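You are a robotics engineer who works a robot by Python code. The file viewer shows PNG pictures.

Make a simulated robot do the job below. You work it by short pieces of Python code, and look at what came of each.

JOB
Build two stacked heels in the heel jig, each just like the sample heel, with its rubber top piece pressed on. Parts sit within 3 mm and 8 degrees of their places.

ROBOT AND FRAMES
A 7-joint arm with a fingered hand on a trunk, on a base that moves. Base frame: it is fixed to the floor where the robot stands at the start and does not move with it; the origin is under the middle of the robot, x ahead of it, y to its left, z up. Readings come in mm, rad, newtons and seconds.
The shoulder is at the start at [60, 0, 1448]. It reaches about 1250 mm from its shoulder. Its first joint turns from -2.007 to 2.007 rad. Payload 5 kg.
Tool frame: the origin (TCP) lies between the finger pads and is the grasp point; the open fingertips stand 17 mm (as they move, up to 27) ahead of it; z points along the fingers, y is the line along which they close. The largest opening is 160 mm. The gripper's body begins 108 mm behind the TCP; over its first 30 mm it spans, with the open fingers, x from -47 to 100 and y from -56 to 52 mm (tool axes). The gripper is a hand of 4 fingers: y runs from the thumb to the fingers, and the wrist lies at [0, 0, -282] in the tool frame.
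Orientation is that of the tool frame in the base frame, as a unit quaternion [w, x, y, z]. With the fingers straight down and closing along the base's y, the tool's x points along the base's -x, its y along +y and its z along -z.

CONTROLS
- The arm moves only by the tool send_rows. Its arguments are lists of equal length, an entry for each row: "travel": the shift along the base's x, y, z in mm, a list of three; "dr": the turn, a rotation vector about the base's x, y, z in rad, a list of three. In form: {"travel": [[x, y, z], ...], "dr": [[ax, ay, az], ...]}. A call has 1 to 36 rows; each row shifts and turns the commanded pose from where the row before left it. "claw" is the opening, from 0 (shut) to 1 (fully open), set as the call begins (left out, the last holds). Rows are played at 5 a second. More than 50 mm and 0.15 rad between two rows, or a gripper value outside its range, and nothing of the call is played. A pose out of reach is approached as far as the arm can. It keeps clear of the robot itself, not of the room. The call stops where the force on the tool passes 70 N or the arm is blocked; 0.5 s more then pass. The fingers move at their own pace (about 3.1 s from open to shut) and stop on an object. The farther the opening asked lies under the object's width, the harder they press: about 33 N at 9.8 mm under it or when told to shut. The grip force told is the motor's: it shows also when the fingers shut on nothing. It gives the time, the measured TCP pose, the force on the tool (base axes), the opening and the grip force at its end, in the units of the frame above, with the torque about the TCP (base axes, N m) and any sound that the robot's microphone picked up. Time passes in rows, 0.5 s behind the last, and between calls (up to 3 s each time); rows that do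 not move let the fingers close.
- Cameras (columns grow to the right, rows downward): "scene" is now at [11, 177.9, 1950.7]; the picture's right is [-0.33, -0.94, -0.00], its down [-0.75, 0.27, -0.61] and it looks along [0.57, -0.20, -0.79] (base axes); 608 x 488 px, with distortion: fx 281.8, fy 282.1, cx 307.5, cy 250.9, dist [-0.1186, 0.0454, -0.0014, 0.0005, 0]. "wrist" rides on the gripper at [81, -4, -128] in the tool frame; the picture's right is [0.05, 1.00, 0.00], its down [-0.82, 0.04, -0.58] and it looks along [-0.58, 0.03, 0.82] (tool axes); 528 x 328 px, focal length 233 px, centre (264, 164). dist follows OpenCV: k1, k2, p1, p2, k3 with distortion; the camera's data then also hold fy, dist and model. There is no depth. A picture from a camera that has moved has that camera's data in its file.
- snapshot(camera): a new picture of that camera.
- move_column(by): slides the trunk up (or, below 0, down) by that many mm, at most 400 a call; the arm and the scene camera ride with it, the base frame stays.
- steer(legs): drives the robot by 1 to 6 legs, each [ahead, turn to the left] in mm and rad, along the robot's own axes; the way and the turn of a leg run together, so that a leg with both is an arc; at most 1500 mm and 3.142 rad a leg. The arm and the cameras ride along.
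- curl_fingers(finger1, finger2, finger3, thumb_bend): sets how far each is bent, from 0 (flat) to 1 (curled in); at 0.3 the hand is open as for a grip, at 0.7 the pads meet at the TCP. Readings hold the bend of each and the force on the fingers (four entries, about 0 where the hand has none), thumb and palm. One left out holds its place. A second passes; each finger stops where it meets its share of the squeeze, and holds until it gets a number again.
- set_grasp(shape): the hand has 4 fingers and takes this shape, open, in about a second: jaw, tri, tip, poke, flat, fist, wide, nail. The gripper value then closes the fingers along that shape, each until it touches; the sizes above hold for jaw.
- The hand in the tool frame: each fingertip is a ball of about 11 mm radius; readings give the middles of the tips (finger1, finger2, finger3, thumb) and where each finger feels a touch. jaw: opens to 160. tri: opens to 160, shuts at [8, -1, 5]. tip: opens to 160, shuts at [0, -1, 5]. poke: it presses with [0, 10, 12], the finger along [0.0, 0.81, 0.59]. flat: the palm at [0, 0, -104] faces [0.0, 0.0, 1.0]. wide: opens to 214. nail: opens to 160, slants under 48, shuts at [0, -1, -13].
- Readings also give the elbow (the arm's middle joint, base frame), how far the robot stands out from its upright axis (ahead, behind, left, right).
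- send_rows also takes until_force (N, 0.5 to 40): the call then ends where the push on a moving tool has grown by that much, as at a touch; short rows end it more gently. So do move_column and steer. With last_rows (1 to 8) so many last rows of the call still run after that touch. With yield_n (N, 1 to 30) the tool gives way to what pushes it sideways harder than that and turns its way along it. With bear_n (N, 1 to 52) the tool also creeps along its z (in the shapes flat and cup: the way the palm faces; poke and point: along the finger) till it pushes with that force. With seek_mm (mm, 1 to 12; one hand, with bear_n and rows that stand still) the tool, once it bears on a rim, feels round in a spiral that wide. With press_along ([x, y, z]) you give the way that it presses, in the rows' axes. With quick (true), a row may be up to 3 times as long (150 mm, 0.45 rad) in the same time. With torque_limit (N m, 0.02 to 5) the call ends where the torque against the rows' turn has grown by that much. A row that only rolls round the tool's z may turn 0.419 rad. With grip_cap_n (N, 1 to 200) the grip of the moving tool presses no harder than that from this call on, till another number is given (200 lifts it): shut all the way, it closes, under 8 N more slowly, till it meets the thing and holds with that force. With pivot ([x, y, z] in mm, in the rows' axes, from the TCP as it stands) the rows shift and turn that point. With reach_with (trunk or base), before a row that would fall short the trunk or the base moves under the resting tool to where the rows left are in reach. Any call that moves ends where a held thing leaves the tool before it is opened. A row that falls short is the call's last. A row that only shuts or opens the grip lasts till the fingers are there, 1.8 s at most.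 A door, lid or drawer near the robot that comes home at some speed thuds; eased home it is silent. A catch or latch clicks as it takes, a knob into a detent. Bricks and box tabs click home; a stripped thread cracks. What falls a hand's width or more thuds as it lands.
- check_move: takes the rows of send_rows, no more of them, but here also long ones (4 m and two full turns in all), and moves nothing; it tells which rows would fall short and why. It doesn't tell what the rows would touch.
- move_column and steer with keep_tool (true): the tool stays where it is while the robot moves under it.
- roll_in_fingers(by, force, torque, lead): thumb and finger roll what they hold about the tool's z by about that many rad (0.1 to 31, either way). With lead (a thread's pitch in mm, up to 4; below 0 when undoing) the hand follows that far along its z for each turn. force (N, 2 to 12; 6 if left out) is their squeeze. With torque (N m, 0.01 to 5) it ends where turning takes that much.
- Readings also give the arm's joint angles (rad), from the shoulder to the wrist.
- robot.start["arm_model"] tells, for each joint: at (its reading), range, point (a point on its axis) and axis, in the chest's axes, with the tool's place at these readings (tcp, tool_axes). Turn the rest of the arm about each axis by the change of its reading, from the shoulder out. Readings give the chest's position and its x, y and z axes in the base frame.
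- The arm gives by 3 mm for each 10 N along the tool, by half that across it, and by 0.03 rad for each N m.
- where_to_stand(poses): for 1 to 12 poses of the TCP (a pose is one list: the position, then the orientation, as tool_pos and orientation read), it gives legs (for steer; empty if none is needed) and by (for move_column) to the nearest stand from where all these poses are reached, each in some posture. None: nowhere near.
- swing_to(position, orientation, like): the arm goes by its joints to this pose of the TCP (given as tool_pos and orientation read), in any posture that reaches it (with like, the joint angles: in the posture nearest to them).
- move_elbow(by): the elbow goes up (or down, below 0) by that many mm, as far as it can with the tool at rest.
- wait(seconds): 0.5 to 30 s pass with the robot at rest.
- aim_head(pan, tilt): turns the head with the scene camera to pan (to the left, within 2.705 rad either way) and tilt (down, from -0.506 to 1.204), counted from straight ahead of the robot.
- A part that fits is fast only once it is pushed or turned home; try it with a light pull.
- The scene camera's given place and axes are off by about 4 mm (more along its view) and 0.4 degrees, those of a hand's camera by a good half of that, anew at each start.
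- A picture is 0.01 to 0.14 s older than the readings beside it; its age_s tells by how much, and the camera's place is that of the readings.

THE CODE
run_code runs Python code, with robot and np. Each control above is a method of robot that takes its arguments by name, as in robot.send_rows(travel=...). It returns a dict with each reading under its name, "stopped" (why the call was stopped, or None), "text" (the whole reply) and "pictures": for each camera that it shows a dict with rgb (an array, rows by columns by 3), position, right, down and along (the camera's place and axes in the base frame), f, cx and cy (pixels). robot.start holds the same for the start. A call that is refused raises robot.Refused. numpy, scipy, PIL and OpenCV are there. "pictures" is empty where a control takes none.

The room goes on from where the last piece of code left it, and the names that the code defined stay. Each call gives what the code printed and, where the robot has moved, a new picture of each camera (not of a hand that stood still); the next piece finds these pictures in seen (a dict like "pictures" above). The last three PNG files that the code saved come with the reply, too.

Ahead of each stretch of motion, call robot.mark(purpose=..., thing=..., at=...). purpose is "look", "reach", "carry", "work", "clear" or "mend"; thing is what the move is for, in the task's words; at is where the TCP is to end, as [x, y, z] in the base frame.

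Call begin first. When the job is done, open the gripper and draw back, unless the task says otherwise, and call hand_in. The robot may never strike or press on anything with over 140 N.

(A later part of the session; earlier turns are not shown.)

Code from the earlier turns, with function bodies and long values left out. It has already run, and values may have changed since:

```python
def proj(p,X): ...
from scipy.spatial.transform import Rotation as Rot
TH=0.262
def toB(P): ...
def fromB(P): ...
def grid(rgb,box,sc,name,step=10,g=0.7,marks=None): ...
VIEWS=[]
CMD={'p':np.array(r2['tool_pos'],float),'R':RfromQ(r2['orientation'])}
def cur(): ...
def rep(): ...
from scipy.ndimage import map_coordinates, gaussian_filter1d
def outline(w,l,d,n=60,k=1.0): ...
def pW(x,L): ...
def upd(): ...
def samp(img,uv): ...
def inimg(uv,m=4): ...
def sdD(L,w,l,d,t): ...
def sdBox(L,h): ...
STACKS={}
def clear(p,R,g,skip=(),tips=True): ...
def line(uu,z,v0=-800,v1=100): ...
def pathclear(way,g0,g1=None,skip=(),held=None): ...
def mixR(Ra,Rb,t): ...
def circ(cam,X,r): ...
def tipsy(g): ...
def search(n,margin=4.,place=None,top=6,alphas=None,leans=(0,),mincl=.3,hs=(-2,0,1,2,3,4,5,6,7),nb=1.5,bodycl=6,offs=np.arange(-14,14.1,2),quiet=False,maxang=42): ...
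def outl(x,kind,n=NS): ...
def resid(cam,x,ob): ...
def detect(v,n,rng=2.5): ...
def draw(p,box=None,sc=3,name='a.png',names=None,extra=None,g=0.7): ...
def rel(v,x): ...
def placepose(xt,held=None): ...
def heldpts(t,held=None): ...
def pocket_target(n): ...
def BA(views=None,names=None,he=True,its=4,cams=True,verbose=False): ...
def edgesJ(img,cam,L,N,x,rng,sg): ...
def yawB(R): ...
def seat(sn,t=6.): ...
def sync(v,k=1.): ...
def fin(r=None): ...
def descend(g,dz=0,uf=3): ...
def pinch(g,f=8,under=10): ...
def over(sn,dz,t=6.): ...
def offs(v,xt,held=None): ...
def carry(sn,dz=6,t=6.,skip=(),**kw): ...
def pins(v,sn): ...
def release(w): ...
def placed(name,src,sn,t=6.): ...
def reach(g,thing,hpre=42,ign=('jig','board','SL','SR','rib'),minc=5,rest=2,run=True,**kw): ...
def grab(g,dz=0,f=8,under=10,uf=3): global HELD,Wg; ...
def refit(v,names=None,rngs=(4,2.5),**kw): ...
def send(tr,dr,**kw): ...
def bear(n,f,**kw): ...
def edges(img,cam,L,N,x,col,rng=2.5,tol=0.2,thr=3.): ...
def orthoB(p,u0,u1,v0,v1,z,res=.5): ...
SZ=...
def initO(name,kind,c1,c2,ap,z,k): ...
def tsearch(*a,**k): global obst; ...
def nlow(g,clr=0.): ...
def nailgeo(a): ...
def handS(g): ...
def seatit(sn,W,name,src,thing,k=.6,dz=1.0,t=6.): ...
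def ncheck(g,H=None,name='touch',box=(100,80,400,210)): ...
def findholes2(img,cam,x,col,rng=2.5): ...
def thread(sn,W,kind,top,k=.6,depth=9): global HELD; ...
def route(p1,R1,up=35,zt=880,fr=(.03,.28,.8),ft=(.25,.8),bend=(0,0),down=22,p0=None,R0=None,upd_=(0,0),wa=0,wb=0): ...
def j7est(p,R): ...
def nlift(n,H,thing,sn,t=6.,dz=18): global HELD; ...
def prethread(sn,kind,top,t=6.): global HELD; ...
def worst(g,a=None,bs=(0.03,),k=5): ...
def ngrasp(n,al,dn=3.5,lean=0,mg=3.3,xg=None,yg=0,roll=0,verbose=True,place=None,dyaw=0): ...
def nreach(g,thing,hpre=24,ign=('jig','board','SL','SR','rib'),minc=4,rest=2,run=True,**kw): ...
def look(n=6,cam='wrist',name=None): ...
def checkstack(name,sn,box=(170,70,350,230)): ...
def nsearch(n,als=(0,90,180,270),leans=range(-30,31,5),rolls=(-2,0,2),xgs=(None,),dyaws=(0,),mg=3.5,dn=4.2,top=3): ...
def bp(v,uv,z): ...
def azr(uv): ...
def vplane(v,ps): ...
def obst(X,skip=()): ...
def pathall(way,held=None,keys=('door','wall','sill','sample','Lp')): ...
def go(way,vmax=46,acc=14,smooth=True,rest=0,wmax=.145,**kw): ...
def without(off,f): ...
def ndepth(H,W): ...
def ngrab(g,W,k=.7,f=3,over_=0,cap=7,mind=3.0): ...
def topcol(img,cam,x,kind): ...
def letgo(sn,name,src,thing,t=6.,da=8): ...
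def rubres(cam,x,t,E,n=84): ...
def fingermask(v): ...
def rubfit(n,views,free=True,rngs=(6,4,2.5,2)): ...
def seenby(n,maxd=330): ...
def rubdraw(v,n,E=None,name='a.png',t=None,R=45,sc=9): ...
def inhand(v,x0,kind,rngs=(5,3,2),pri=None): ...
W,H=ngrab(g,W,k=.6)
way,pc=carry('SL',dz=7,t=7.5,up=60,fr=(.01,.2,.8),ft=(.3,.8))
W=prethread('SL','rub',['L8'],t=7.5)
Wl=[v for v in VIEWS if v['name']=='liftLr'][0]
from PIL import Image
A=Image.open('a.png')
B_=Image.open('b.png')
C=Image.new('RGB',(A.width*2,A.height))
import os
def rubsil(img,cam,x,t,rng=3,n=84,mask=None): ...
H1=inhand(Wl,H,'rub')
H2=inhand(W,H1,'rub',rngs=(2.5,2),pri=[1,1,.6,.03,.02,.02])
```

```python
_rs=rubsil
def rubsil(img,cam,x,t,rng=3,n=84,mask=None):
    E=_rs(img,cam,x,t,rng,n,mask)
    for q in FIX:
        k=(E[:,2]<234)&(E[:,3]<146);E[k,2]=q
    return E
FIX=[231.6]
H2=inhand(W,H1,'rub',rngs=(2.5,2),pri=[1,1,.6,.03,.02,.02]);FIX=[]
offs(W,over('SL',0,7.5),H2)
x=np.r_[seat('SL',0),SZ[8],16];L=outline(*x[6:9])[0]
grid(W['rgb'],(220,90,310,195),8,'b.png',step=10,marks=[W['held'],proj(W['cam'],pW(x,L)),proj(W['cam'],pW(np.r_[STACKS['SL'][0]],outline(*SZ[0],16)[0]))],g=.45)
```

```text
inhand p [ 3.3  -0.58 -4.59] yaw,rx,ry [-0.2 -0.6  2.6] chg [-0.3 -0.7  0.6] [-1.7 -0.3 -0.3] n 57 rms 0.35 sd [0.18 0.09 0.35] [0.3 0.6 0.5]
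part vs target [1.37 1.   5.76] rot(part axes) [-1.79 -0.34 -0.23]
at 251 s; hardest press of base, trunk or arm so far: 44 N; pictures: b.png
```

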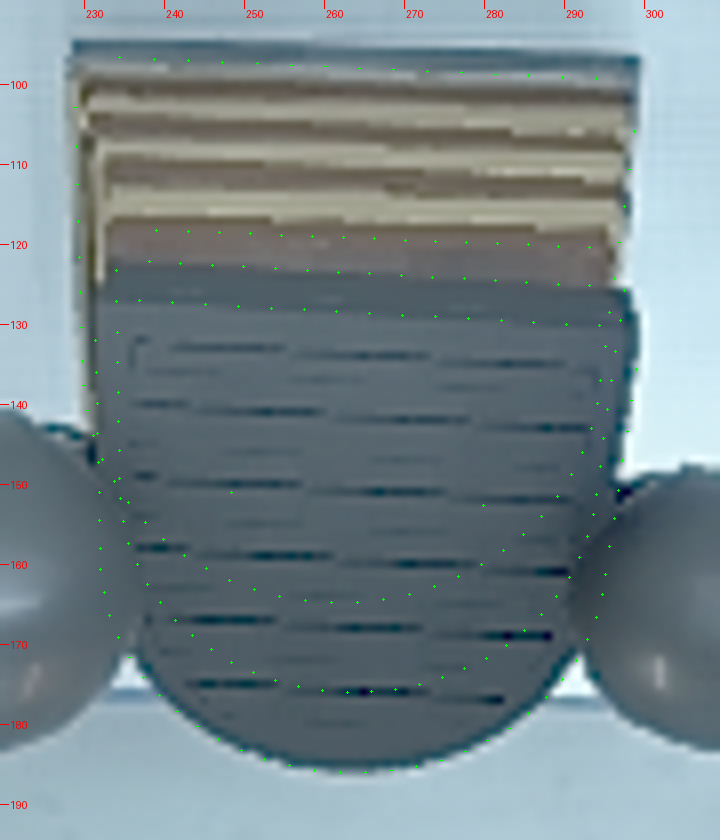

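```python
HELD=(np.array([3.48,-.6,-5.0]),Rot.concatenate([H1[1],H2[1],H2[1]]).mean(),H1[2])
robot.mark(purpose="carry",thing="rubber top piece onto the pin ends of the left heel",at=placepose(seat('SL',7.5))[0].tolist())
sync(W,.65)
p1,pRr=placepose(over('SL',1.5,7.5));p2,_=placepose(over('SL',-5.5,7.5));a_=p1-CMD['p'];rv=(pRr*CMD['R'].inv()).as_rotvec()
r=send([a_/3]*3+[(p2-p1)/6]*6,[rv/3]*3+[[0,0,0]]*6,until_force=2.5);rep();fin();print(r['stopped'],r.get('sound'))
def rubcheck(sn,name,box=(205,85,325,200)):
    W=look(8,name=name);upd();H2=inhand(W,HELD,'rub',rngs=(2.5,2),pri=[.7,.7,.6,.02,.03,.03]);refit(W,names=['J','JR' if sn=='SL' else 'JL'],rngs=(3,2));print('vs seat:',end=' ');offs(W,seat(sn,7.5));print('refit:',end=' ');offs(W,seat(sn,7.5),H2);sync(W,0)
    x=np.r_[seat(sn,7.5),41,43.4,16];L=outline(*x[6:9])[0];grid(W['rgb'],box,8,'a.png',step=10,marks=[proj(W['cam'],pW(x,L)),proj(W['cam'],pW(x,L[:15]-[0,0,7.5]))],g=.45);return W,H2
W,H2=rubcheck('SL','rubon')
```

```text
true-cmd [ 1.61  0.25 -0.54] [-0.0001  0.0001  0.0013]
STOPPED stopped in row 5: the force on the tool changed by as much as was asked; the commanded pose now lies on the row's line, as far along as the tool got
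B [ 691.1 -128.2  841.5] err [ 0.3 -1.   0. ] [-0.003 -0.005 -0.002] F [-0.5, 0.1, 0.1] gap 31.9 grip 6.8 j [-0.834, 1.503, -1.482, 2.248, 1.621, 1.447, 0.194] 
 tips [[30.0, 94.5, 3.4], [0.2, 25.6, -12.6], [-30.0, 95.2, 4.6], [0.1, -30.1, -14.0]] ff [0.1, 6.2, 0.0, 0.0, 6.0, 0.0] bend [0.27, 0.68, 0.27, 0.52] touch [None, [2.8, 19.4, -2.0], None, [6.3, -21.7, -2.0]] t 252.4
stopped in row 5: the force on the tool changed by as much as was asked; the commanded pose now lies on the row's line, as far along as the tool got None
inhand p [ 4.24 -0.82 -5.6 ] yaw,rx,ry [ 0.8 -0.9  2.7] chg [ 0.8 -0.2 -0.6] [-0.9 -0.1  0.9] n 58 rms 1.43 sd [0.33 0.18 0.67] [0.4 0.8 0.8]
{'J': (38, 0, 0.35), 'JR': (52, 0, 0.42)} HE [ 1.5628 -1.4586 -1.6486  0.0005  0.0021  0.0012 -0.0224]
vs seat: part vs target [ 1.42 -0.1   6.59] rot(part axes) [-0.21 -0.2  -0.13]
refit: part vs target [2.16 0.09 7.22] rot(part axes) [-1.14 -0.26  0.74]
true-cmd [ 1.43 -0.11  0.15] [-0.0028 -0.0042 -0.0023]
at 252 s; hardest press of base, trunk or arm so far: 44 N; pictures: scene, wrist, a.png
```

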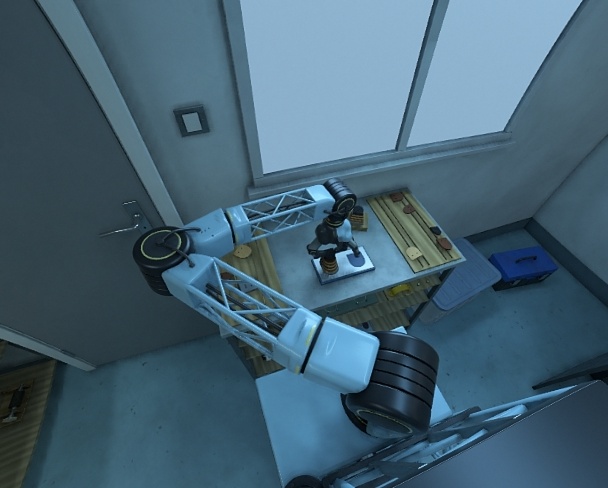

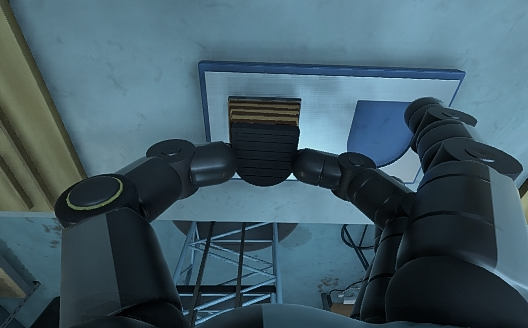

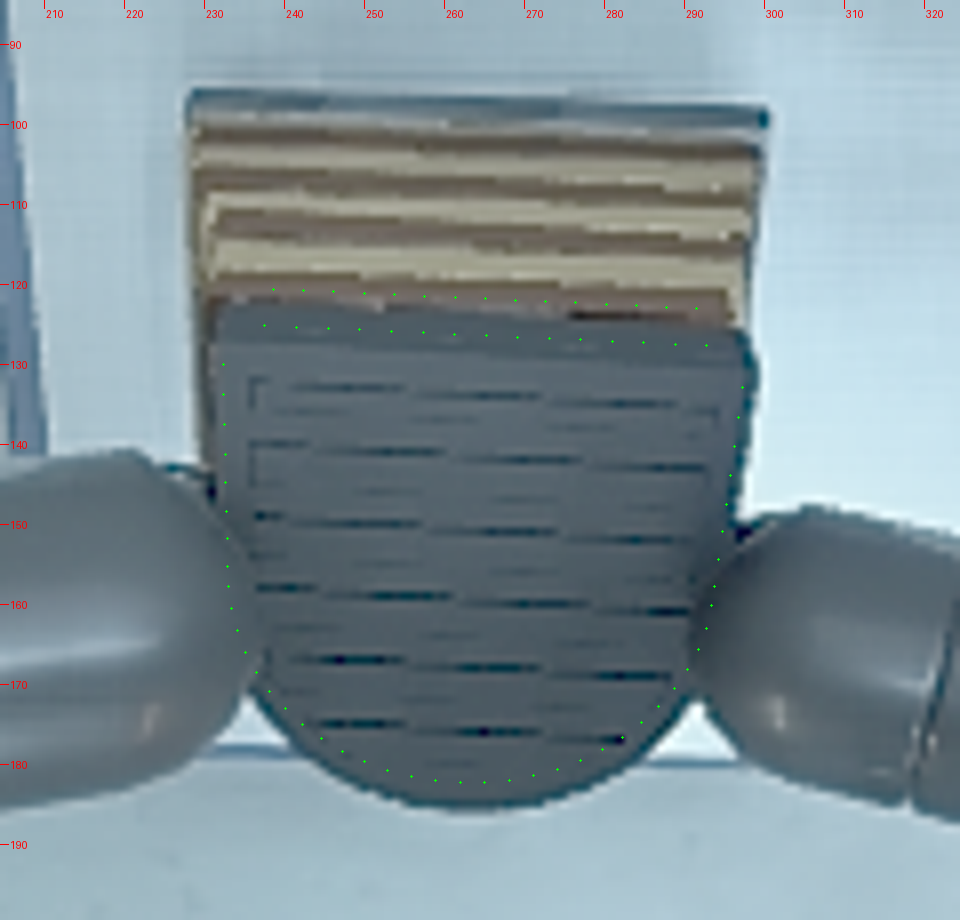

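```python
sync(W,.85)
p1,pRr=placepose(over('SL',1.6,7.5));p2,_=placepose(over('SL',-5.5,7.5));a_=p1-CMD['p'];rv=(pRr*CMD['R'].inv()).as_rotvec();print(toB(a_))
r=send([a_/2]*2+[(p2-p1)/8]*8,[rv/2]*2+[[0,0,0]]*8,until_force=4);rep();fin();print(r['stopped'],r.get('sound'))
W,H2=rubcheck('SL','rubon')
```

```text
true-cmd [ 1.43 -0.11  0.15] [-0.0028 -0.0042 -0.0023]
[-1.21783184  0.09440721  0.04601112]
STOPPED stopped in row 10: the force on the tool changed by as much as was asked; the commanded pose now lies on the row's line, as far along as the tool got
B [ 690.5 -126.9  837.1] err [-0.3  0.3  0. ] [ 0.007  0.007 -0.002] F [0.5, 0.6, -1.2] gap 31.5 grip 7.0 j [-0.827, 1.499, -1.47, 2.246, 1.623, 1.445, 0.19] 
 tips [[30.0, 94.5, 3.4], [0.2, 25.6, -12.6], [-30.0, 95.2, 4.6], [0.1, -30.1, -14.0]] ff [0.1, 5.8, 0.1, 0.0, 5.9, 0.0] bend [0.27, 0.67, 0.27, 0.52] touch [None, [3.3, 20.4, -1.3], None, [5.2, -21.4, -2.3]] t 255.1
stopped in row 10: the force on the tool changed by as much as was asked; the commanded pose now lies on the row's line, as far along as the tool got None
inhand p [ 4.63 -1.05 -7.41] yaw,rx,ry [ 0.7 -2.7 -0.6] chg [ 1.1 -0.5 -2.4] [-2.6 -3.3  0.8] n 61 rms 0.86 sd [0.24 0.11 0.48] [0.4 0.7 0.6]
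{'J': (38, 0, 0.34), 'JR': (48, 0, 0.61)} HE [ 1.5622 -1.4559 -1.6486  0.0005  0.0021  0.0012 -0.0212]
vs seat: part vs target [0.03 0.35 1.83] rot(part axes) [ 0.45  0.26 -0.14]
refit: part vs target [1.09 0.73 4.28] rot(part axes) [-2.2  -3.09  0.61]
true-cmd [ 0.    0.4  -0.19] [ 0.0067  0.0061 -0.0025]
at 255 s; hardest press of base, trunk or arm so far: 44 N; pictures: scene, wrist, a.png
```

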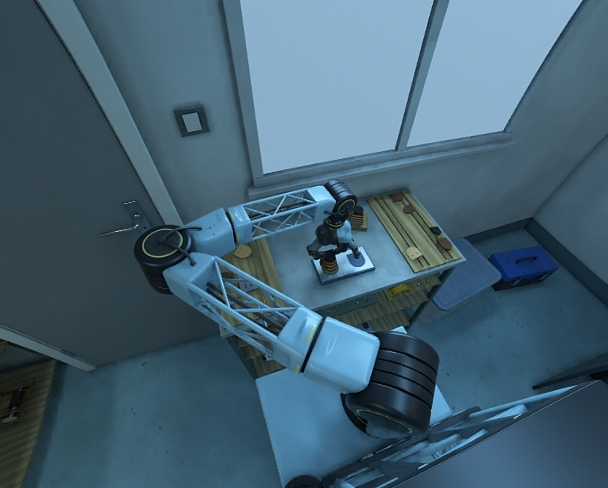

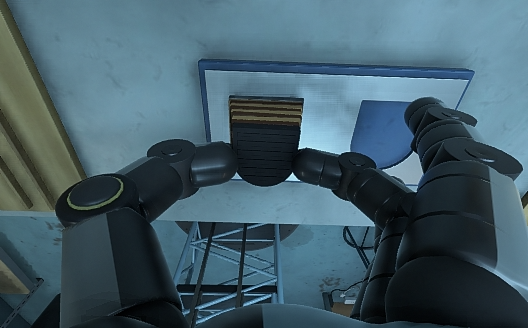

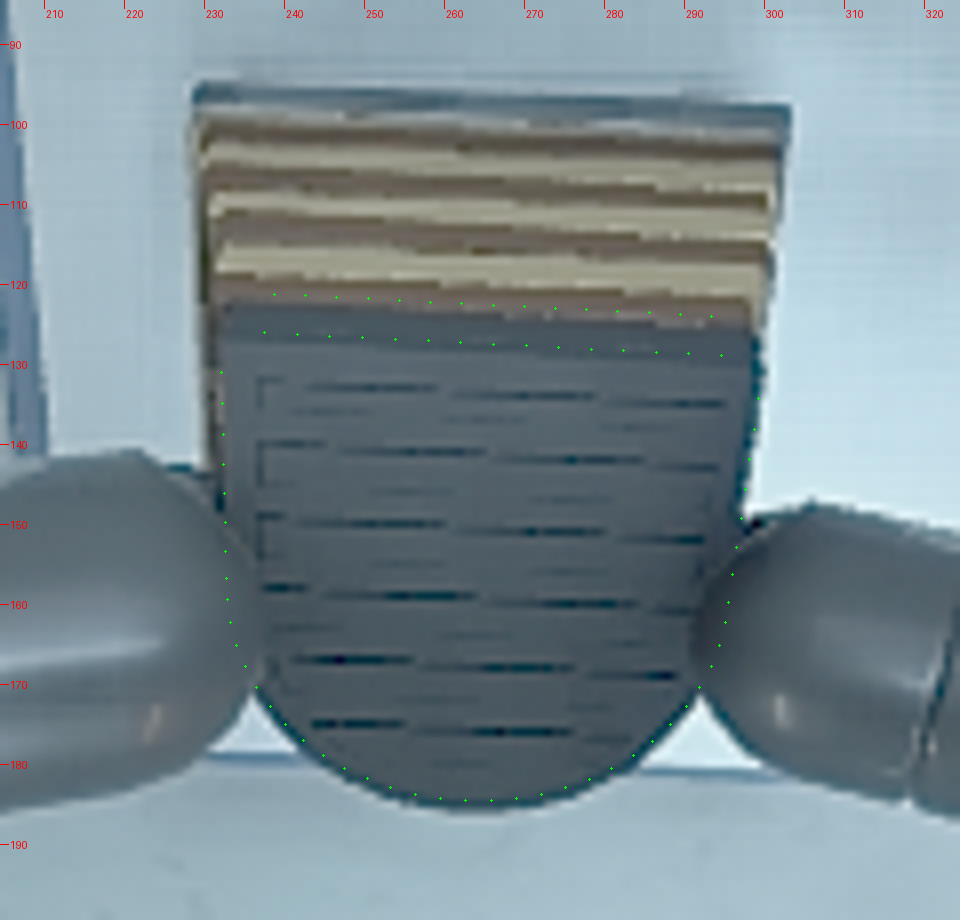

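```python
robot.mark(purpose="work",thing="press the rubber top piece home on the left heel",at=placepose(seat('SL',7.5))[0].tolist())
z0=cur()[0][2]
r=bear(8,20,grip_cap_n=22,press_along=[0,0,-1]);print(r['text'])
W,H2=rubcheck('SL','rubpress')
```

```text
B [ 691.3 -127.5  835.3] err [ 0.5 -0.3  0. ] [ 0.008  0.003 -0.002] F [0.2, 0.7, 21.4] gap 33.2 grip 22.4 j [-0.827, 1.496, -1.463, 2.246, 1.628, 1.438, 0.187] 
 tips [[30.0, 94.5, 3.4], [-0.6, 26.5, -12.5], [-30.0, 94.7, 4.3], [0.1, -28.9, -14.5]] ff [0.0, 24.7, 0.0, 0.1, 27.6, 0.1] bend [0.27, 0.68, 0.26, 0.51] touch [None, [2.8, 19.9, -3.5], None, [3.9, -21.4, -3.5]] t 257.0
 stopped None
t: 257.0
tool_pos: [700.7, 55.9, 835.3]
orientation: [-0.007, 0.994, 0.108, 0.023]
force: [0.2, 0.7, 21.4]
mean force: [1.5, 1.14, 17.21]
torque: [0.05, -0.01, 0.05]
finger_gap: 33.2
grip_force: 22.4
shape: nail
bend: [0.27, 0.68, 0.26, 0.51]
finger forces: [0.0, 24.7, 0.0, 0.1, 27.6, 0.1]
fingertips: [[30.0, 94.5, 3.4], [-0.6, 26.5, -12.5], [-30.0, 94.7, 4.3], [0.1, -28.9, -14.5]]
touch: [-, [2.8, 19.9, -3.5], -, [3.9, -21.4, -3.5]]
joint angles: [-0.827, 1.496, -1.463, 2.246, 1.628, 1.438, 0.187]
elbow: [464.2, 453.7, 1175.0]
joints allow a turn about the tool's z of: [2.793, -3.142]
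trunk travel left (down, up): [-499.0, 491.0]
robot x, y, heading: [137.2, 16.8, 0.257]
stands out: [655.0, 310.0, 420.0, 350.0]
chest position: [134.9, 18.4, 1144.6]
chest axes: [[0.9673, 0.2535, 0.0007], [-0.2535, 0.9673, -0.0004], [-0.0008, 0.0002, 1.0]]
head pan, tilt: [-0.34, 0.918]
hardest press of base, trunk or arm so far: 44 N
stops so far: 1
inhand p [ 4.49 -1.1  -8.45] yaw,rx,ry [ 0.4 -2.5  0.2] chg [ 1.  -0.5 -3.4] [-2.5 -2.6  0.4] n 59 rms 0.59 sd [0.23 0.1  0.44] [0.3 0.6 0.5]
{'J': (38, 0, 0.36), 'JR': (46, 0, 0.52)} HE [ 1.5615 -1.4574 -1.6486  0.0005  0.0021  0.0012 -0.0197]
vs seat: part vs target [-0.02  0.38  0.06] rot(part axes) [ 0.38  0.01 -0.13]
refit: part vs target [0.85 0.82 3.56] rot(part axes) [-2.12 -2.57  0.29]
true-cmd [-0.02  0.43 -0.17] [ 0.0065  0.0016 -0.0023]
at 257 s; hardest press of base, trunk or arm so far: 44 N; pictures: scene, wrist, a.png
```

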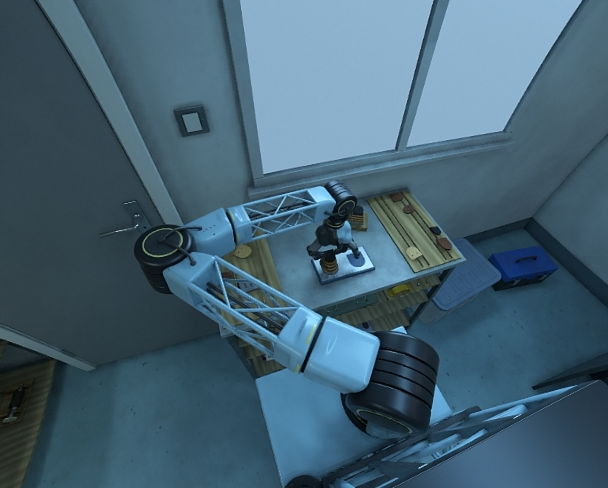

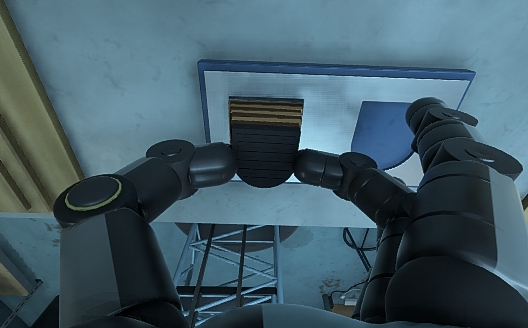

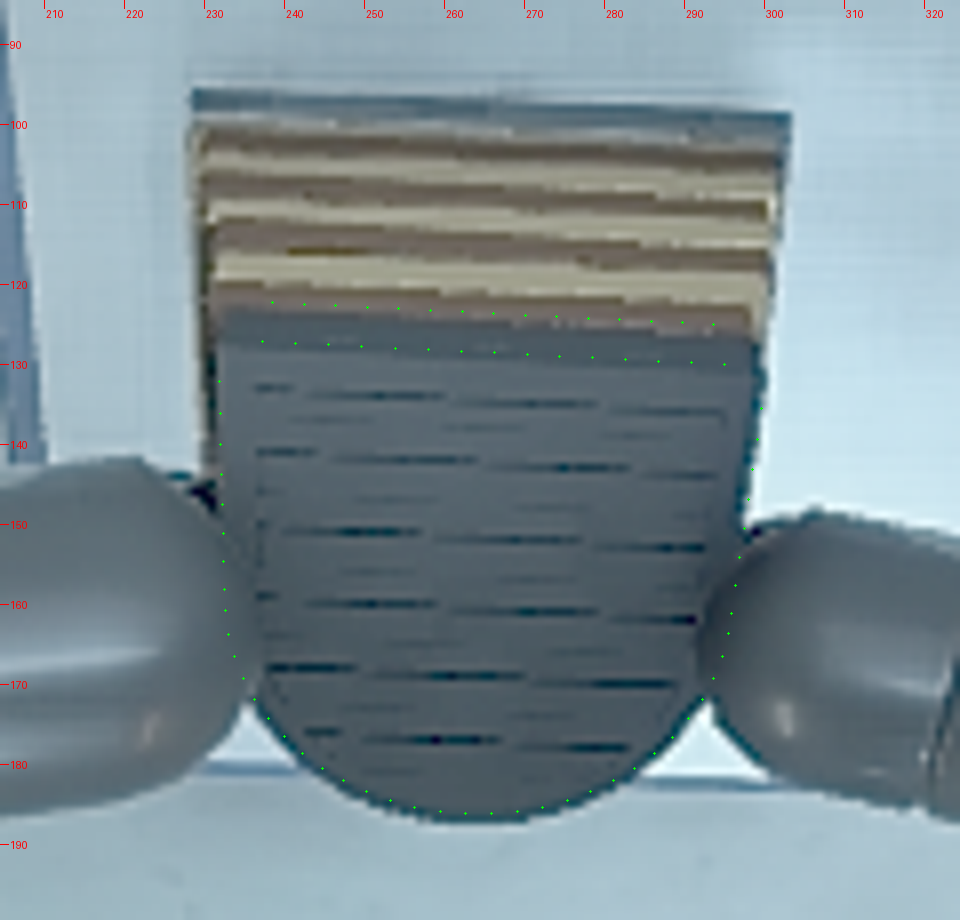

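```python
r=bear(9,40,grip_cap_n=40,claw=18/160,press_along=[0,0,-1]);print([l for l in r['text'].split('\n') if 'force' in l or 'sound' in l or 'hear' in l or 'click' in l]);print(r.keys())
W,H2=rubcheck('SL','rubpress2')
```

```text
B [ 691.3 -126.6  831.9] err [0.5 0.6 0. ] [ 0.008 -0.001 -0.002] F [-0.4, 2.6, 39.7] gap 36.8 grip 33.0 j [-0.822, 1.494, -1.454, 2.246, 1.635, 1.433, 0.183] 
 tips [[29.7, 93.7, 4.0], [-0.5, 27.8, -13.8], [-30.0, 94.7, 4.3], [-0.2, -30.2, -16.1]] ff [0.0, 42.4, 0.0, 0.1, 48.4, 0.1] bend [0.28, 0.68, 0.26, 0.5] touch [None, [0.8, 20.3, -6.5], None, [2.1, -20.3, -5.8]] t 259.4
 stopped None
['force: [-0.4, 2.6, 39.7]', 'mean force: [-0.12, 2.08, 38.21]', 'grip_force: 33.0', 'finger forces: [0.0, 42.4, 0.0, 0.1, 48.4, 0.1]']
dict_keys(['stopped', 'text', 't', 'tool_pos', 'orientation', 'force', 'mean force', 'torque', 'finger_gap', 'grip_force', 'shape', 'bend', 'finger forces', 'fingertips', 'touch', 'joint angles', 'elbow', "joints allow a turn about the tool's z of", 'trunk travel left (down, up)', 'robot x, y, heading', 'stands out', 'chest position', 'chest axes', 'head pan, tilt', 'hardest press of base, trunk or arm so far', 'stops so far', 'pictures'])
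inhand p [  4.45  -0.88 -10.89] yaw,rx,ry [ 0.3 -2.7  0.8] chg [ 1.  -0.3 -5.9] [-2.6 -1.9  0.3] n 62 rms 0.71 sd [0.22 0.1  0.41] [0.3 0.6 0.5]
{'J': (38, 0, 0.69), 'JR': (43, 0, 0.54)} HE [ 1.5558 -1.4555 -1.6487  0.0005  0.0021  0.0012 -0.0224]
vs seat: part vs target [ 0.05  0.4  -2.81] rot(part axes) [ 0.51 -0.18 -0.11]
refit: part vs target [0.73 0.6  3.13] rot(part axes) [-2.14 -2.1   0.19]
true-cmd [0.07 0.45 0.35] [ 0.0094 -0.0012 -0.002 ]
at 259 s; hardest press of base, trunk or arm so far: 44 N; pictures: scene, wrist, a.png
```

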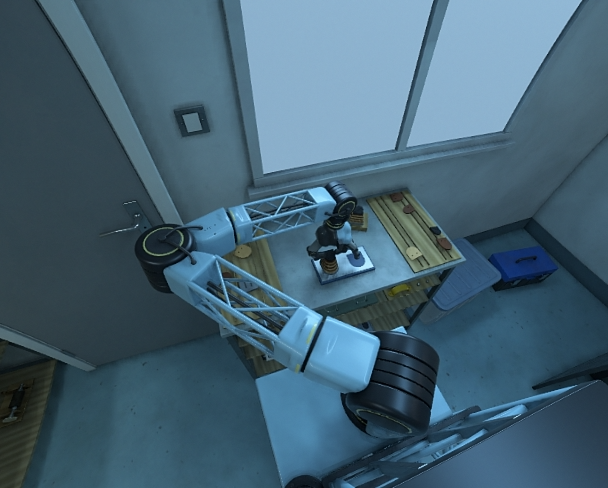

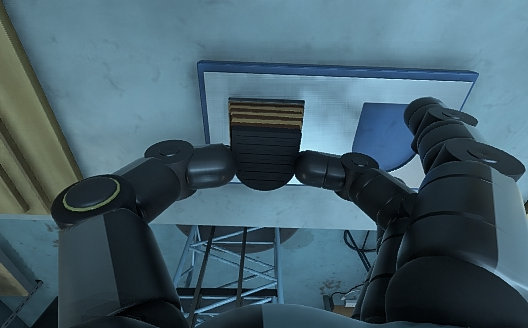

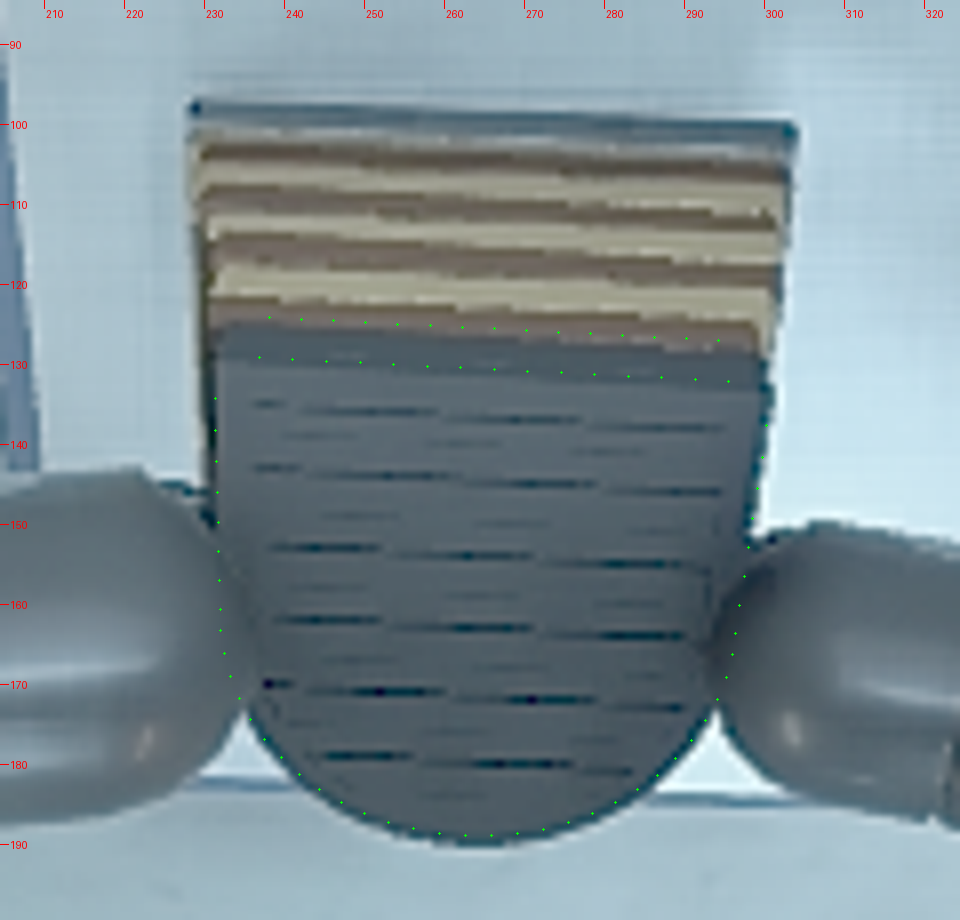

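```python
robot.mark(purpose="work",thing="light pull to check the rubber top piece on the left heel",at=(placepose(seat('SL',7.5))[0]+[0,0,4]).tolist())
r=bear(9,1,grip_cap_n=14,press_along=[0,0,-1]);print(r['mean force'])
Wa,H2=rubcheck('SL','rubease');os.replace('a.png','b.png')
```

```text
B [ 691.3 -126.9  835.5] err [0.5 0.3 0. ] [ 0.007  0.007 -0.002] F [-0.6, 2.2, 3.0] gap 32.4 grip 14.0 j [-0.826, 1.484, -1.457, 2.246, 1.618, 1.428, 0.187] 
 tips [[29.7, 93.7, 4.0], [0.1, 26.1, -12.1], [-30.1, 93.7, 3.5], [-0.7, -28.6, -14.6]] ff [0.0, 12.7, 0.1, 0.1, 14.3, 0.0] bend [0.28, 0.67, 0.27, 0.52] touch [None, [1.6, 19.7, -4.9], None, [2.5, -20.7, -3.5]] t 261.5
 stopped None
[0.08, -0.31, 7.2]
inhand p [ 4.9  -0.94 -8.74] yaw,rx,ry [ 0.4 -2.8 -0.7] chg [ 1.4 -0.3 -3.7] [-2.7 -3.5  0.5] n 59 rms 0.67 sd [0.22 0.1  0.42] [0.3 0.6 0.5]
{'J': (40, 0, 0.33), 'JR': (48, 0, 0.52)} HE [ 1.5563 -1.4541 -1.6487  0.0005  0.0021  0.0011 -0.022 ]
vs seat: part vs target [-0.14  0.57  0.76] rot(part axes) [ 0.45  0.26 -0.11]
refit: part vs target [1.13 0.83 4.55] rot(part axes) [-2.28 -3.2   0.34]
true-cmd [-0.16  0.62  0.34] [ 0.0067  0.0061 -0.0019]
at 262 s; hardest press of base, trunk or arm so far: 44 N; pictures: scene, wrist, b.png
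```

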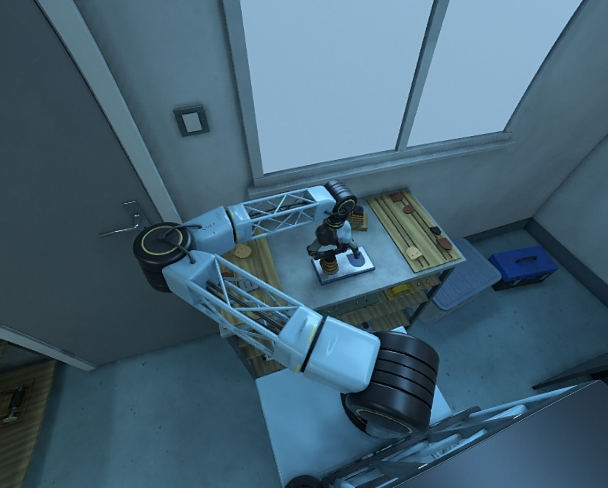

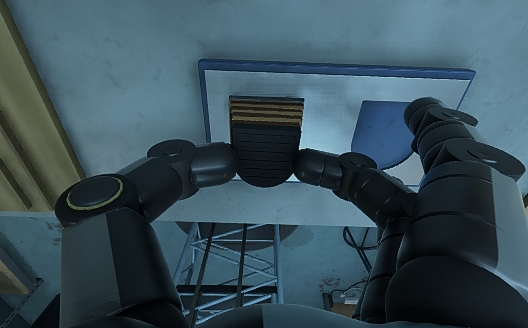

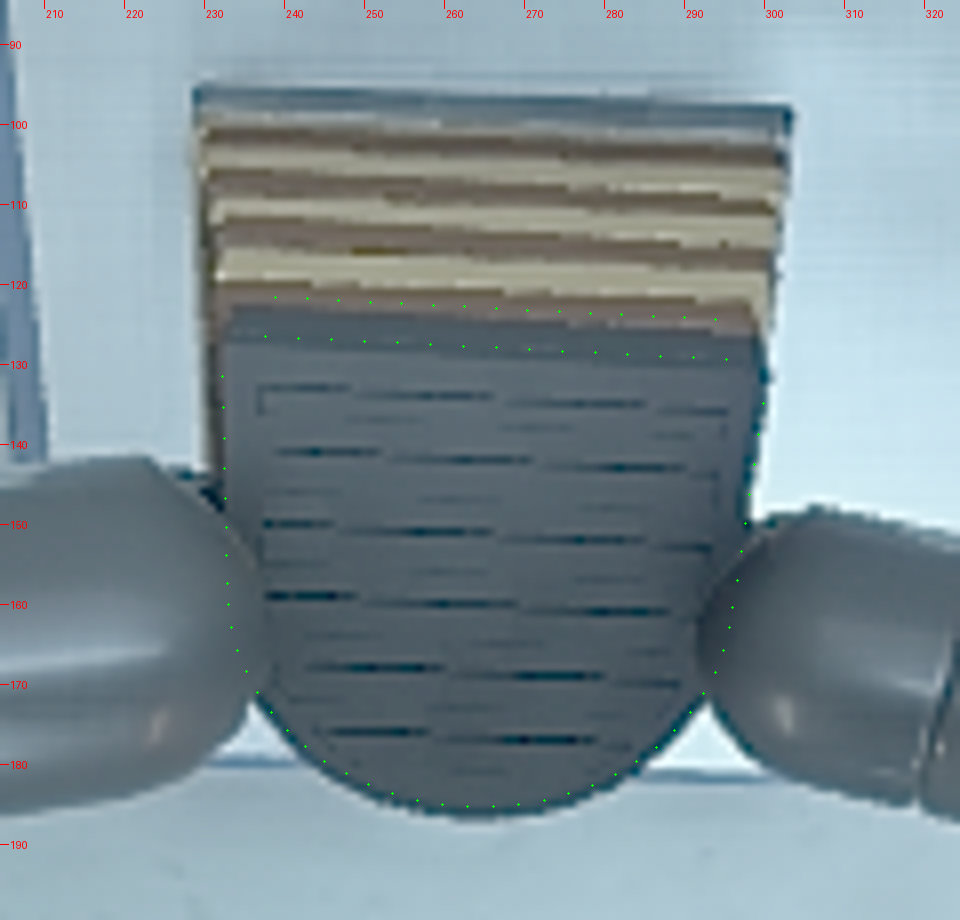

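```python
r=send([[0,0,1.5]]*3+[[0,0,0]]*4,np.zeros((7,3)));rep();fin();print(r['mean force'])
Wb,H2=rubcheck('SL','rubpull')
def side(files,out='c.png'):
    I=[Image.open(f) for f in files];C=Image.new('RGB',(sum(i.width for i in I),max(i.height for i in I)));x=0
    for i in I:C.paste(i,(x,0));x+=i.width
    C.save(out)
    for f in files:os.remove(f)
grid(Wa['rgb'],(220,85,310,145),7,'a.png',step=10,g=.45);grid(Wb['rgb'],(220,85,310,145),7,'b.png',step=10,g=.45);side(['a.png','b.png'])
```

```text
B [ 689.5 -127.4  840. ] err [-1.3 -0.2  0. ] [ 0.007  0.007 -0.002] F [-0.3, -0.6, -1.8] gap 31.7 grip 14.1 j [-0.826, 1.478, -1.463, 2.248, 1.611, 1.428, 0.187] 
 tips [[29.7, 93.7, 4.0], [0.1, 26.1, -12.1], [-30.1, 93.7, 3.5], [-0.7, -28.6, -14.6]] ff [0.1, 12.0, 0.0, 0.1, 11.9, 0.0] bend [0.28, 0.67, 0.27, 0.52] touch [None, [1.6, 19.8, -3.2], None, [1.8, -21.2, -2.8]] t 263.0
[-0.01, 0.06, -1.73]
inhand p [ 4.74 -0.88 -7.98] yaw,rx,ry [ 0.7 -2.2 -0.9] chg [ 1.3 -0.3 -3. ] [-2.1 -3.7  0.7] n 59 rms 0.9 sd [0.24 0.11 0.46] [0.3 0.6 0.5]
{'J': (39, 0, 0.4), 'JR': (51, 0, 0.56)} HE [ 1.5547 -1.4545 -1.6486  0.0005  0.0021  0.0011 -0.0248]
vs seat: part vs target [-0.52 -0.22  3.93] rot(part axes) [ 0.41  0.23 -0.13]
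refit: part vs target [ 0.62 -0.01  6.97] rot(part axes) [-1.71 -3.42  0.58]
true-cmd [-0.54 -0.18 -0.99] [ 0.0062  0.0055 -0.0023]
at 263 s; hardest press of base, trunk or arm so far: 44 N; pictures: scene, wrist, c.png
```

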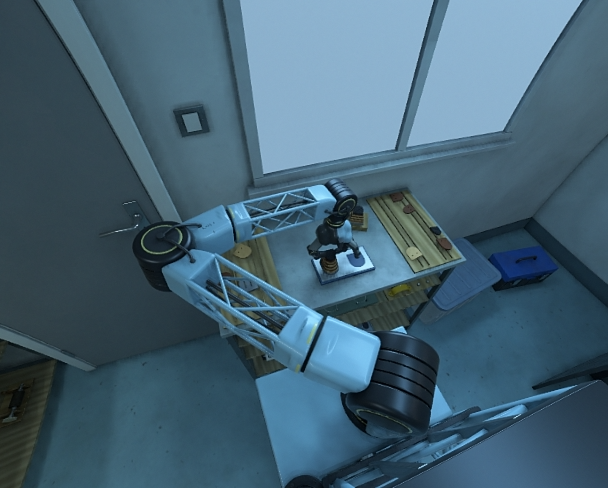

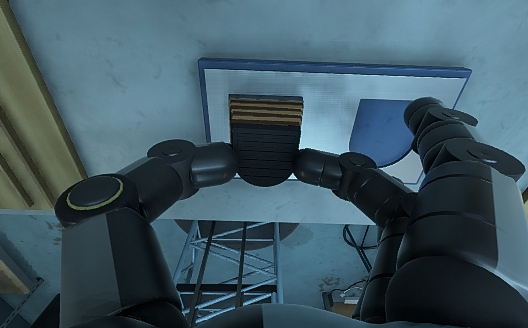

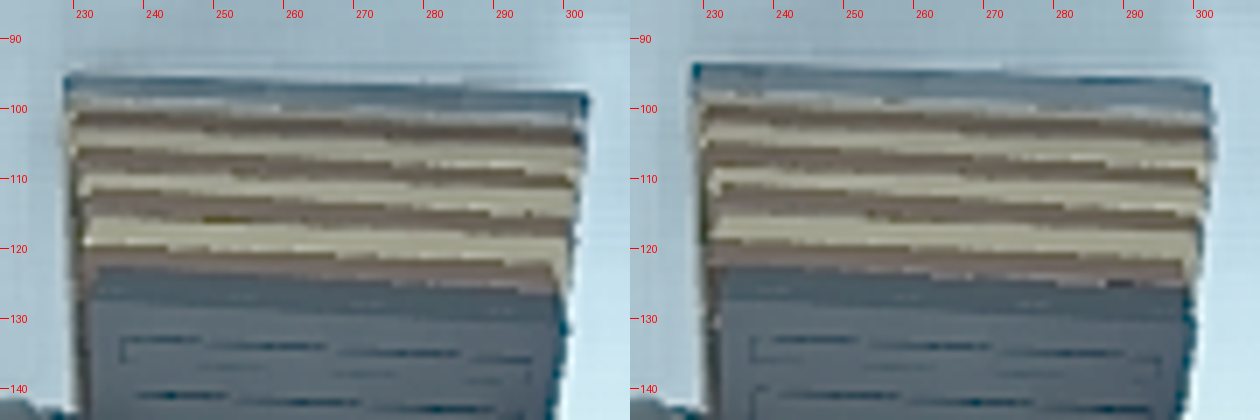

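```python
r=send([np.array([0,0,-1.5])+fromB([.15,.1,0])]*3,np.zeros((3,3)),until_force=4);rep();fin();print(r['stopped'])
Wc,H2=rubcheck('SL','rubdown')
grid(Wa['rgb'],(220,85,310,145),7,'a.png',step=10,g=.45);grid(Wc['rgb'],(220,85,310,145),7,'b.png',step=10,g=.45);side(['a.png','b.png'])
```

```text
STOPPED stopped in row 3: the force on the tool changed by as much as was asked; the commanded pose now lies on the row's line, as far along as the tool got
B [ 690.1 -127.2  836. ] err [-1.1 -0.2 -0.1] [ 0.005  0.006 -0.002] F [0.5, -0.6, 0.8] gap 31.7 grip 14.3 j [-0.826, 1.478, -1.456, 2.246, 1.614, 1.422, 0.188] 
 tips [[29.7, 93.7, 4.0], [0.1, 26.1, -12.1], [-30.1, 93.7, 3.5], [-0.7, -28.6, -14.6]] ff [0.0, 12.9, 0.0, 0.1, 13.0, 0.0] bend [0.28, 0.67, 0.27, 0.52] touch [None, [0.7, 20.0, -3.5], None, [2.1, -20.6, -3.4]] t 264.4
stopped in row 3: the force on the tool changed by as much as was asked; the commanded pose now lies on the row's line, as far along as the tool got
inhand p [ 4.77 -0.9  -8.1 ] yaw,rx,ry [ 0.7 -2.2 -0.8] chg [ 1.3 -0.3 -3.1] [-2.2 -3.5  0.7] n 59 rms 0.84 sd [0.25 0.12 0.49] [0.4 0.7 0.6]
{'J': (37, 0, 0.37), 'JR': (47, 0, 0.51)} HE [ 1.5554 -1.4549 -1.6486  0.0005  0.0021  0.0011 -0.0256]
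vs seat: part vs target [0.   0.37 1.08] rot(part axes) [ 0.35  0.26 -0.11]
refit: part vs target [1.17 0.59 4.24] rot(part axes) [-1.84 -3.28  0.59]
true-cmd [-0.41  0.15  0.05] [ 0.0049  0.0057 -0.002 ]
at 264 s; hardest press of base, trunk or arm so far: 44 N; pictures: scene, wrist, c.png
```

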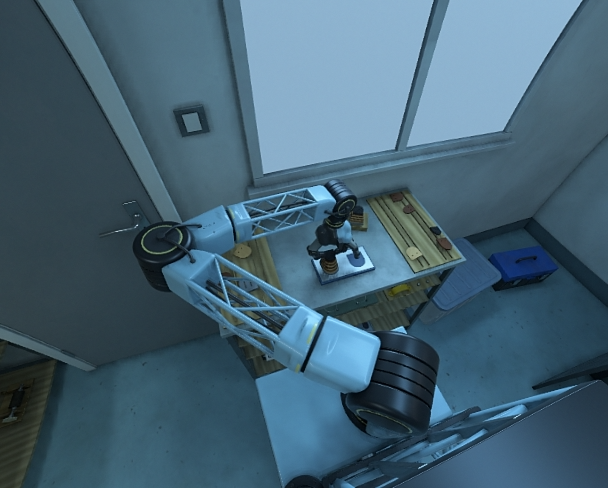

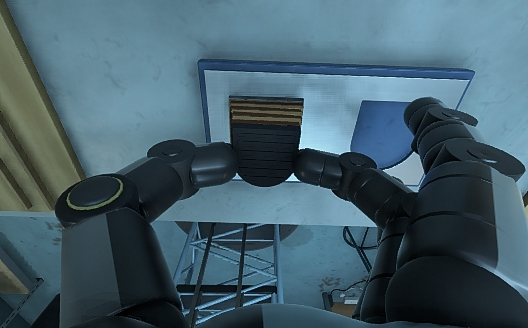

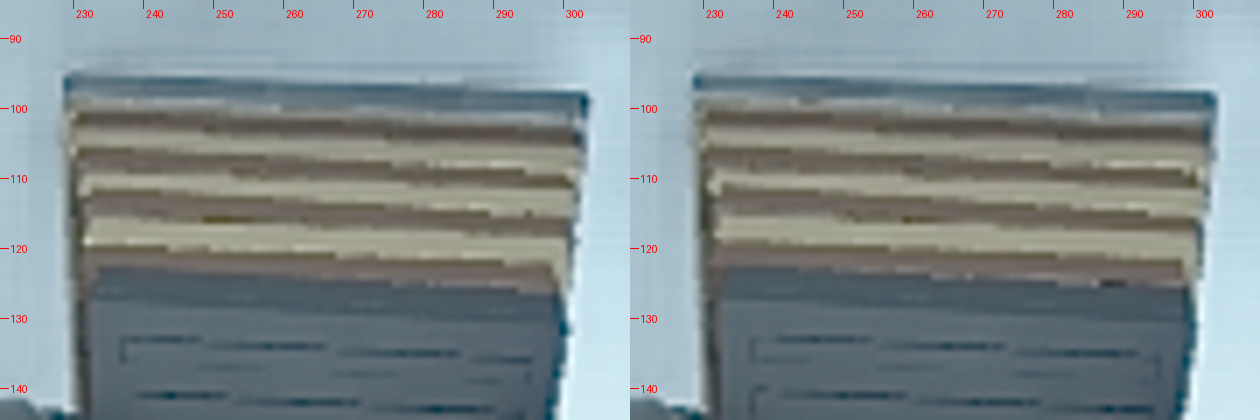

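```python
robot.mark(purpose="clear",thing="finished left heel",at=(CMD['p']+[0,0,50]).tolist())
r=send([[0,0,0],[0,0,0]],np.zeros((2,3)),claw=46/160,grip_cap_n=10);rep();fin()
STACKS['SL'][1]=56.
W=look(8,name='relRub1');refit(W,names=['J','JR'],rngs=(3,2));sync(W,0)
x=np.r_[seat('SL',0),41,43.4,16];L=outline(*x[6:9])[0];grid(W['rgb'],(205,85,325,200),8,'a.png',step=10,marks=[proj(W['cam'],pW(x,L)),proj(W['cam'],pW(x,L[:15]-[0,0,8]))],g=.45)
xt=pocket_target('JR'); print(toB(xt[:3]),np.degrees(xt[3]-TH),xt)
for al in(0,90,180,270):
    g=ngrasp('Lp',al,dn=4,mg=3.5,place=np.r_[xt[:4],0,0])
nsearch('Lp',als=(0,90,270),top=2,dn=3.8,leans=range(-15,16,5))
```

```text
B [ 690.1 -127.1  835.9] err [-1.  -0.2 -0.2] [ 0.007  0.007 -0.002] F [-0.3, -0.5, 0.6] gap 47.8 grip 0.1 j [-0.826, 1.478, -1.456, 2.246, 1.616, 1.422, 0.188] 
 tips [[30.1, 123.8, -14.0], [-0.4, 32.8, -12.1], [-30.5, 121.1, -11.7], [0.5, -36.9, -13.4]] ff [0.0, 0.1, 0.1, 0.0, 0.0, 0.0] bend [0.03, 0.63, 0.04, 0.46] touch None t 266.2
{'J': (37, 0, 0.36), 'JR': (67, 0, 0.28)} HE [ 1.5566 -1.4532 -1.6486  0.0005  0.0021  0.0011 -0.0254]
true-cmd [-0.38  0.21 -0.11] [ 0.0067  0.0056 -0.0023]
[ 690.51423156 -236.8223507   785.7472567 ] -1.6602629252635805 [728.28968725 -49.88848795 785.7472567    0.23302295]
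Lp al 0 lean 0 open 54.0 shut 50.0 B [709.2 180.1 775.7] j7 -1.29 {'nails': (1.4, 'board'), 'hand': (-4.3, 'rib'), 'idle': (-7.7, 'board'), 'place': (-7.3, 'SL'), 'j7place': 1.18}
Lp al 90 lean 0 open 57.4 shut 53.9 B [711.8 180.3 779.6] j7 -2.86 {'nails': (2.0, 'board'), 'hand': (3.7, 'board'), 'idle': (-10.5, 'rib'), 'place': (0.1, 'jig'), 'j7place': -0.4}
Lp al 180 lean 0 open 54.0 shut 50.0 B [709.2 180.2 775.7] j7 1.86 {'nails': (1.0, 'rib'), 'hand': (-4.0, 'rib'), 'idle': (-7.9, 'board'), 'place': (-14.2, 'SL'), 'j7place': -1.97}
Lp al 270 lean 0 open 57.4 shut 53.9 B [712.2 180.4 779.6] j7 0.29 {'nails': (1.9, 'board'), 'hand': (2.6, 'LtC'), 'idle': (-10.5, 'rib'), 'place': (-0.1, 'jig'), 'j7place': 2.74}
Lp (-3.32, 0, 0, 0, None, 0, {'nails': (1.6, 'board'), 'hand': (-4.1, 'rib'), 'idle': (-7.5, 'board')}, (1.6, 'Lb2'), -1.29, 1)
Lp (-3.46, 0, -5, 0, None, 0, {'nails': (1.3, 'board'), 'hand': (-4.1, 'rib'), 'idle': (-10.1, 'board')}, (1.3, 'Lb2'), -1.27, 5)
Lp (2.69, 90, 0, 0, None, 0, {'nails': (2.2, 'board'), 'hand': (3.9, 'board'), 'idle': (-10.5, 'rib')}, (32.8, 'Lb2'), -2.86, 0)
Lp (2.6, 90, 5, 0, None, 0, {'nails': (1.9, 'board'), 'hand': (3.9, 'board'), 'idle': (-8.1, 'rib')}, (30.6, 'Lb2'), -2.81, 5)
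Lp (0.85, 270, -5, -2, None, 0, {'nails': (0.5, 'board'), 'hand': (2.8, 'board'), 'idle': (-9.6, 'rib')}, (2.3, 'LtC'), 0.34, 6)
Lp (0.46, 270, -10, 0, None, 0, {'nails': (1.3, 'board'), 'hand': (2.0, 'rib'), 'idle': (-10.5, 'rib')}, (0.9, 'LtC'), 0.37, 10)
at 266 s; hardest press of base, trunk or arm so far: 44 N; pictures: scene, wrist, a.png
```

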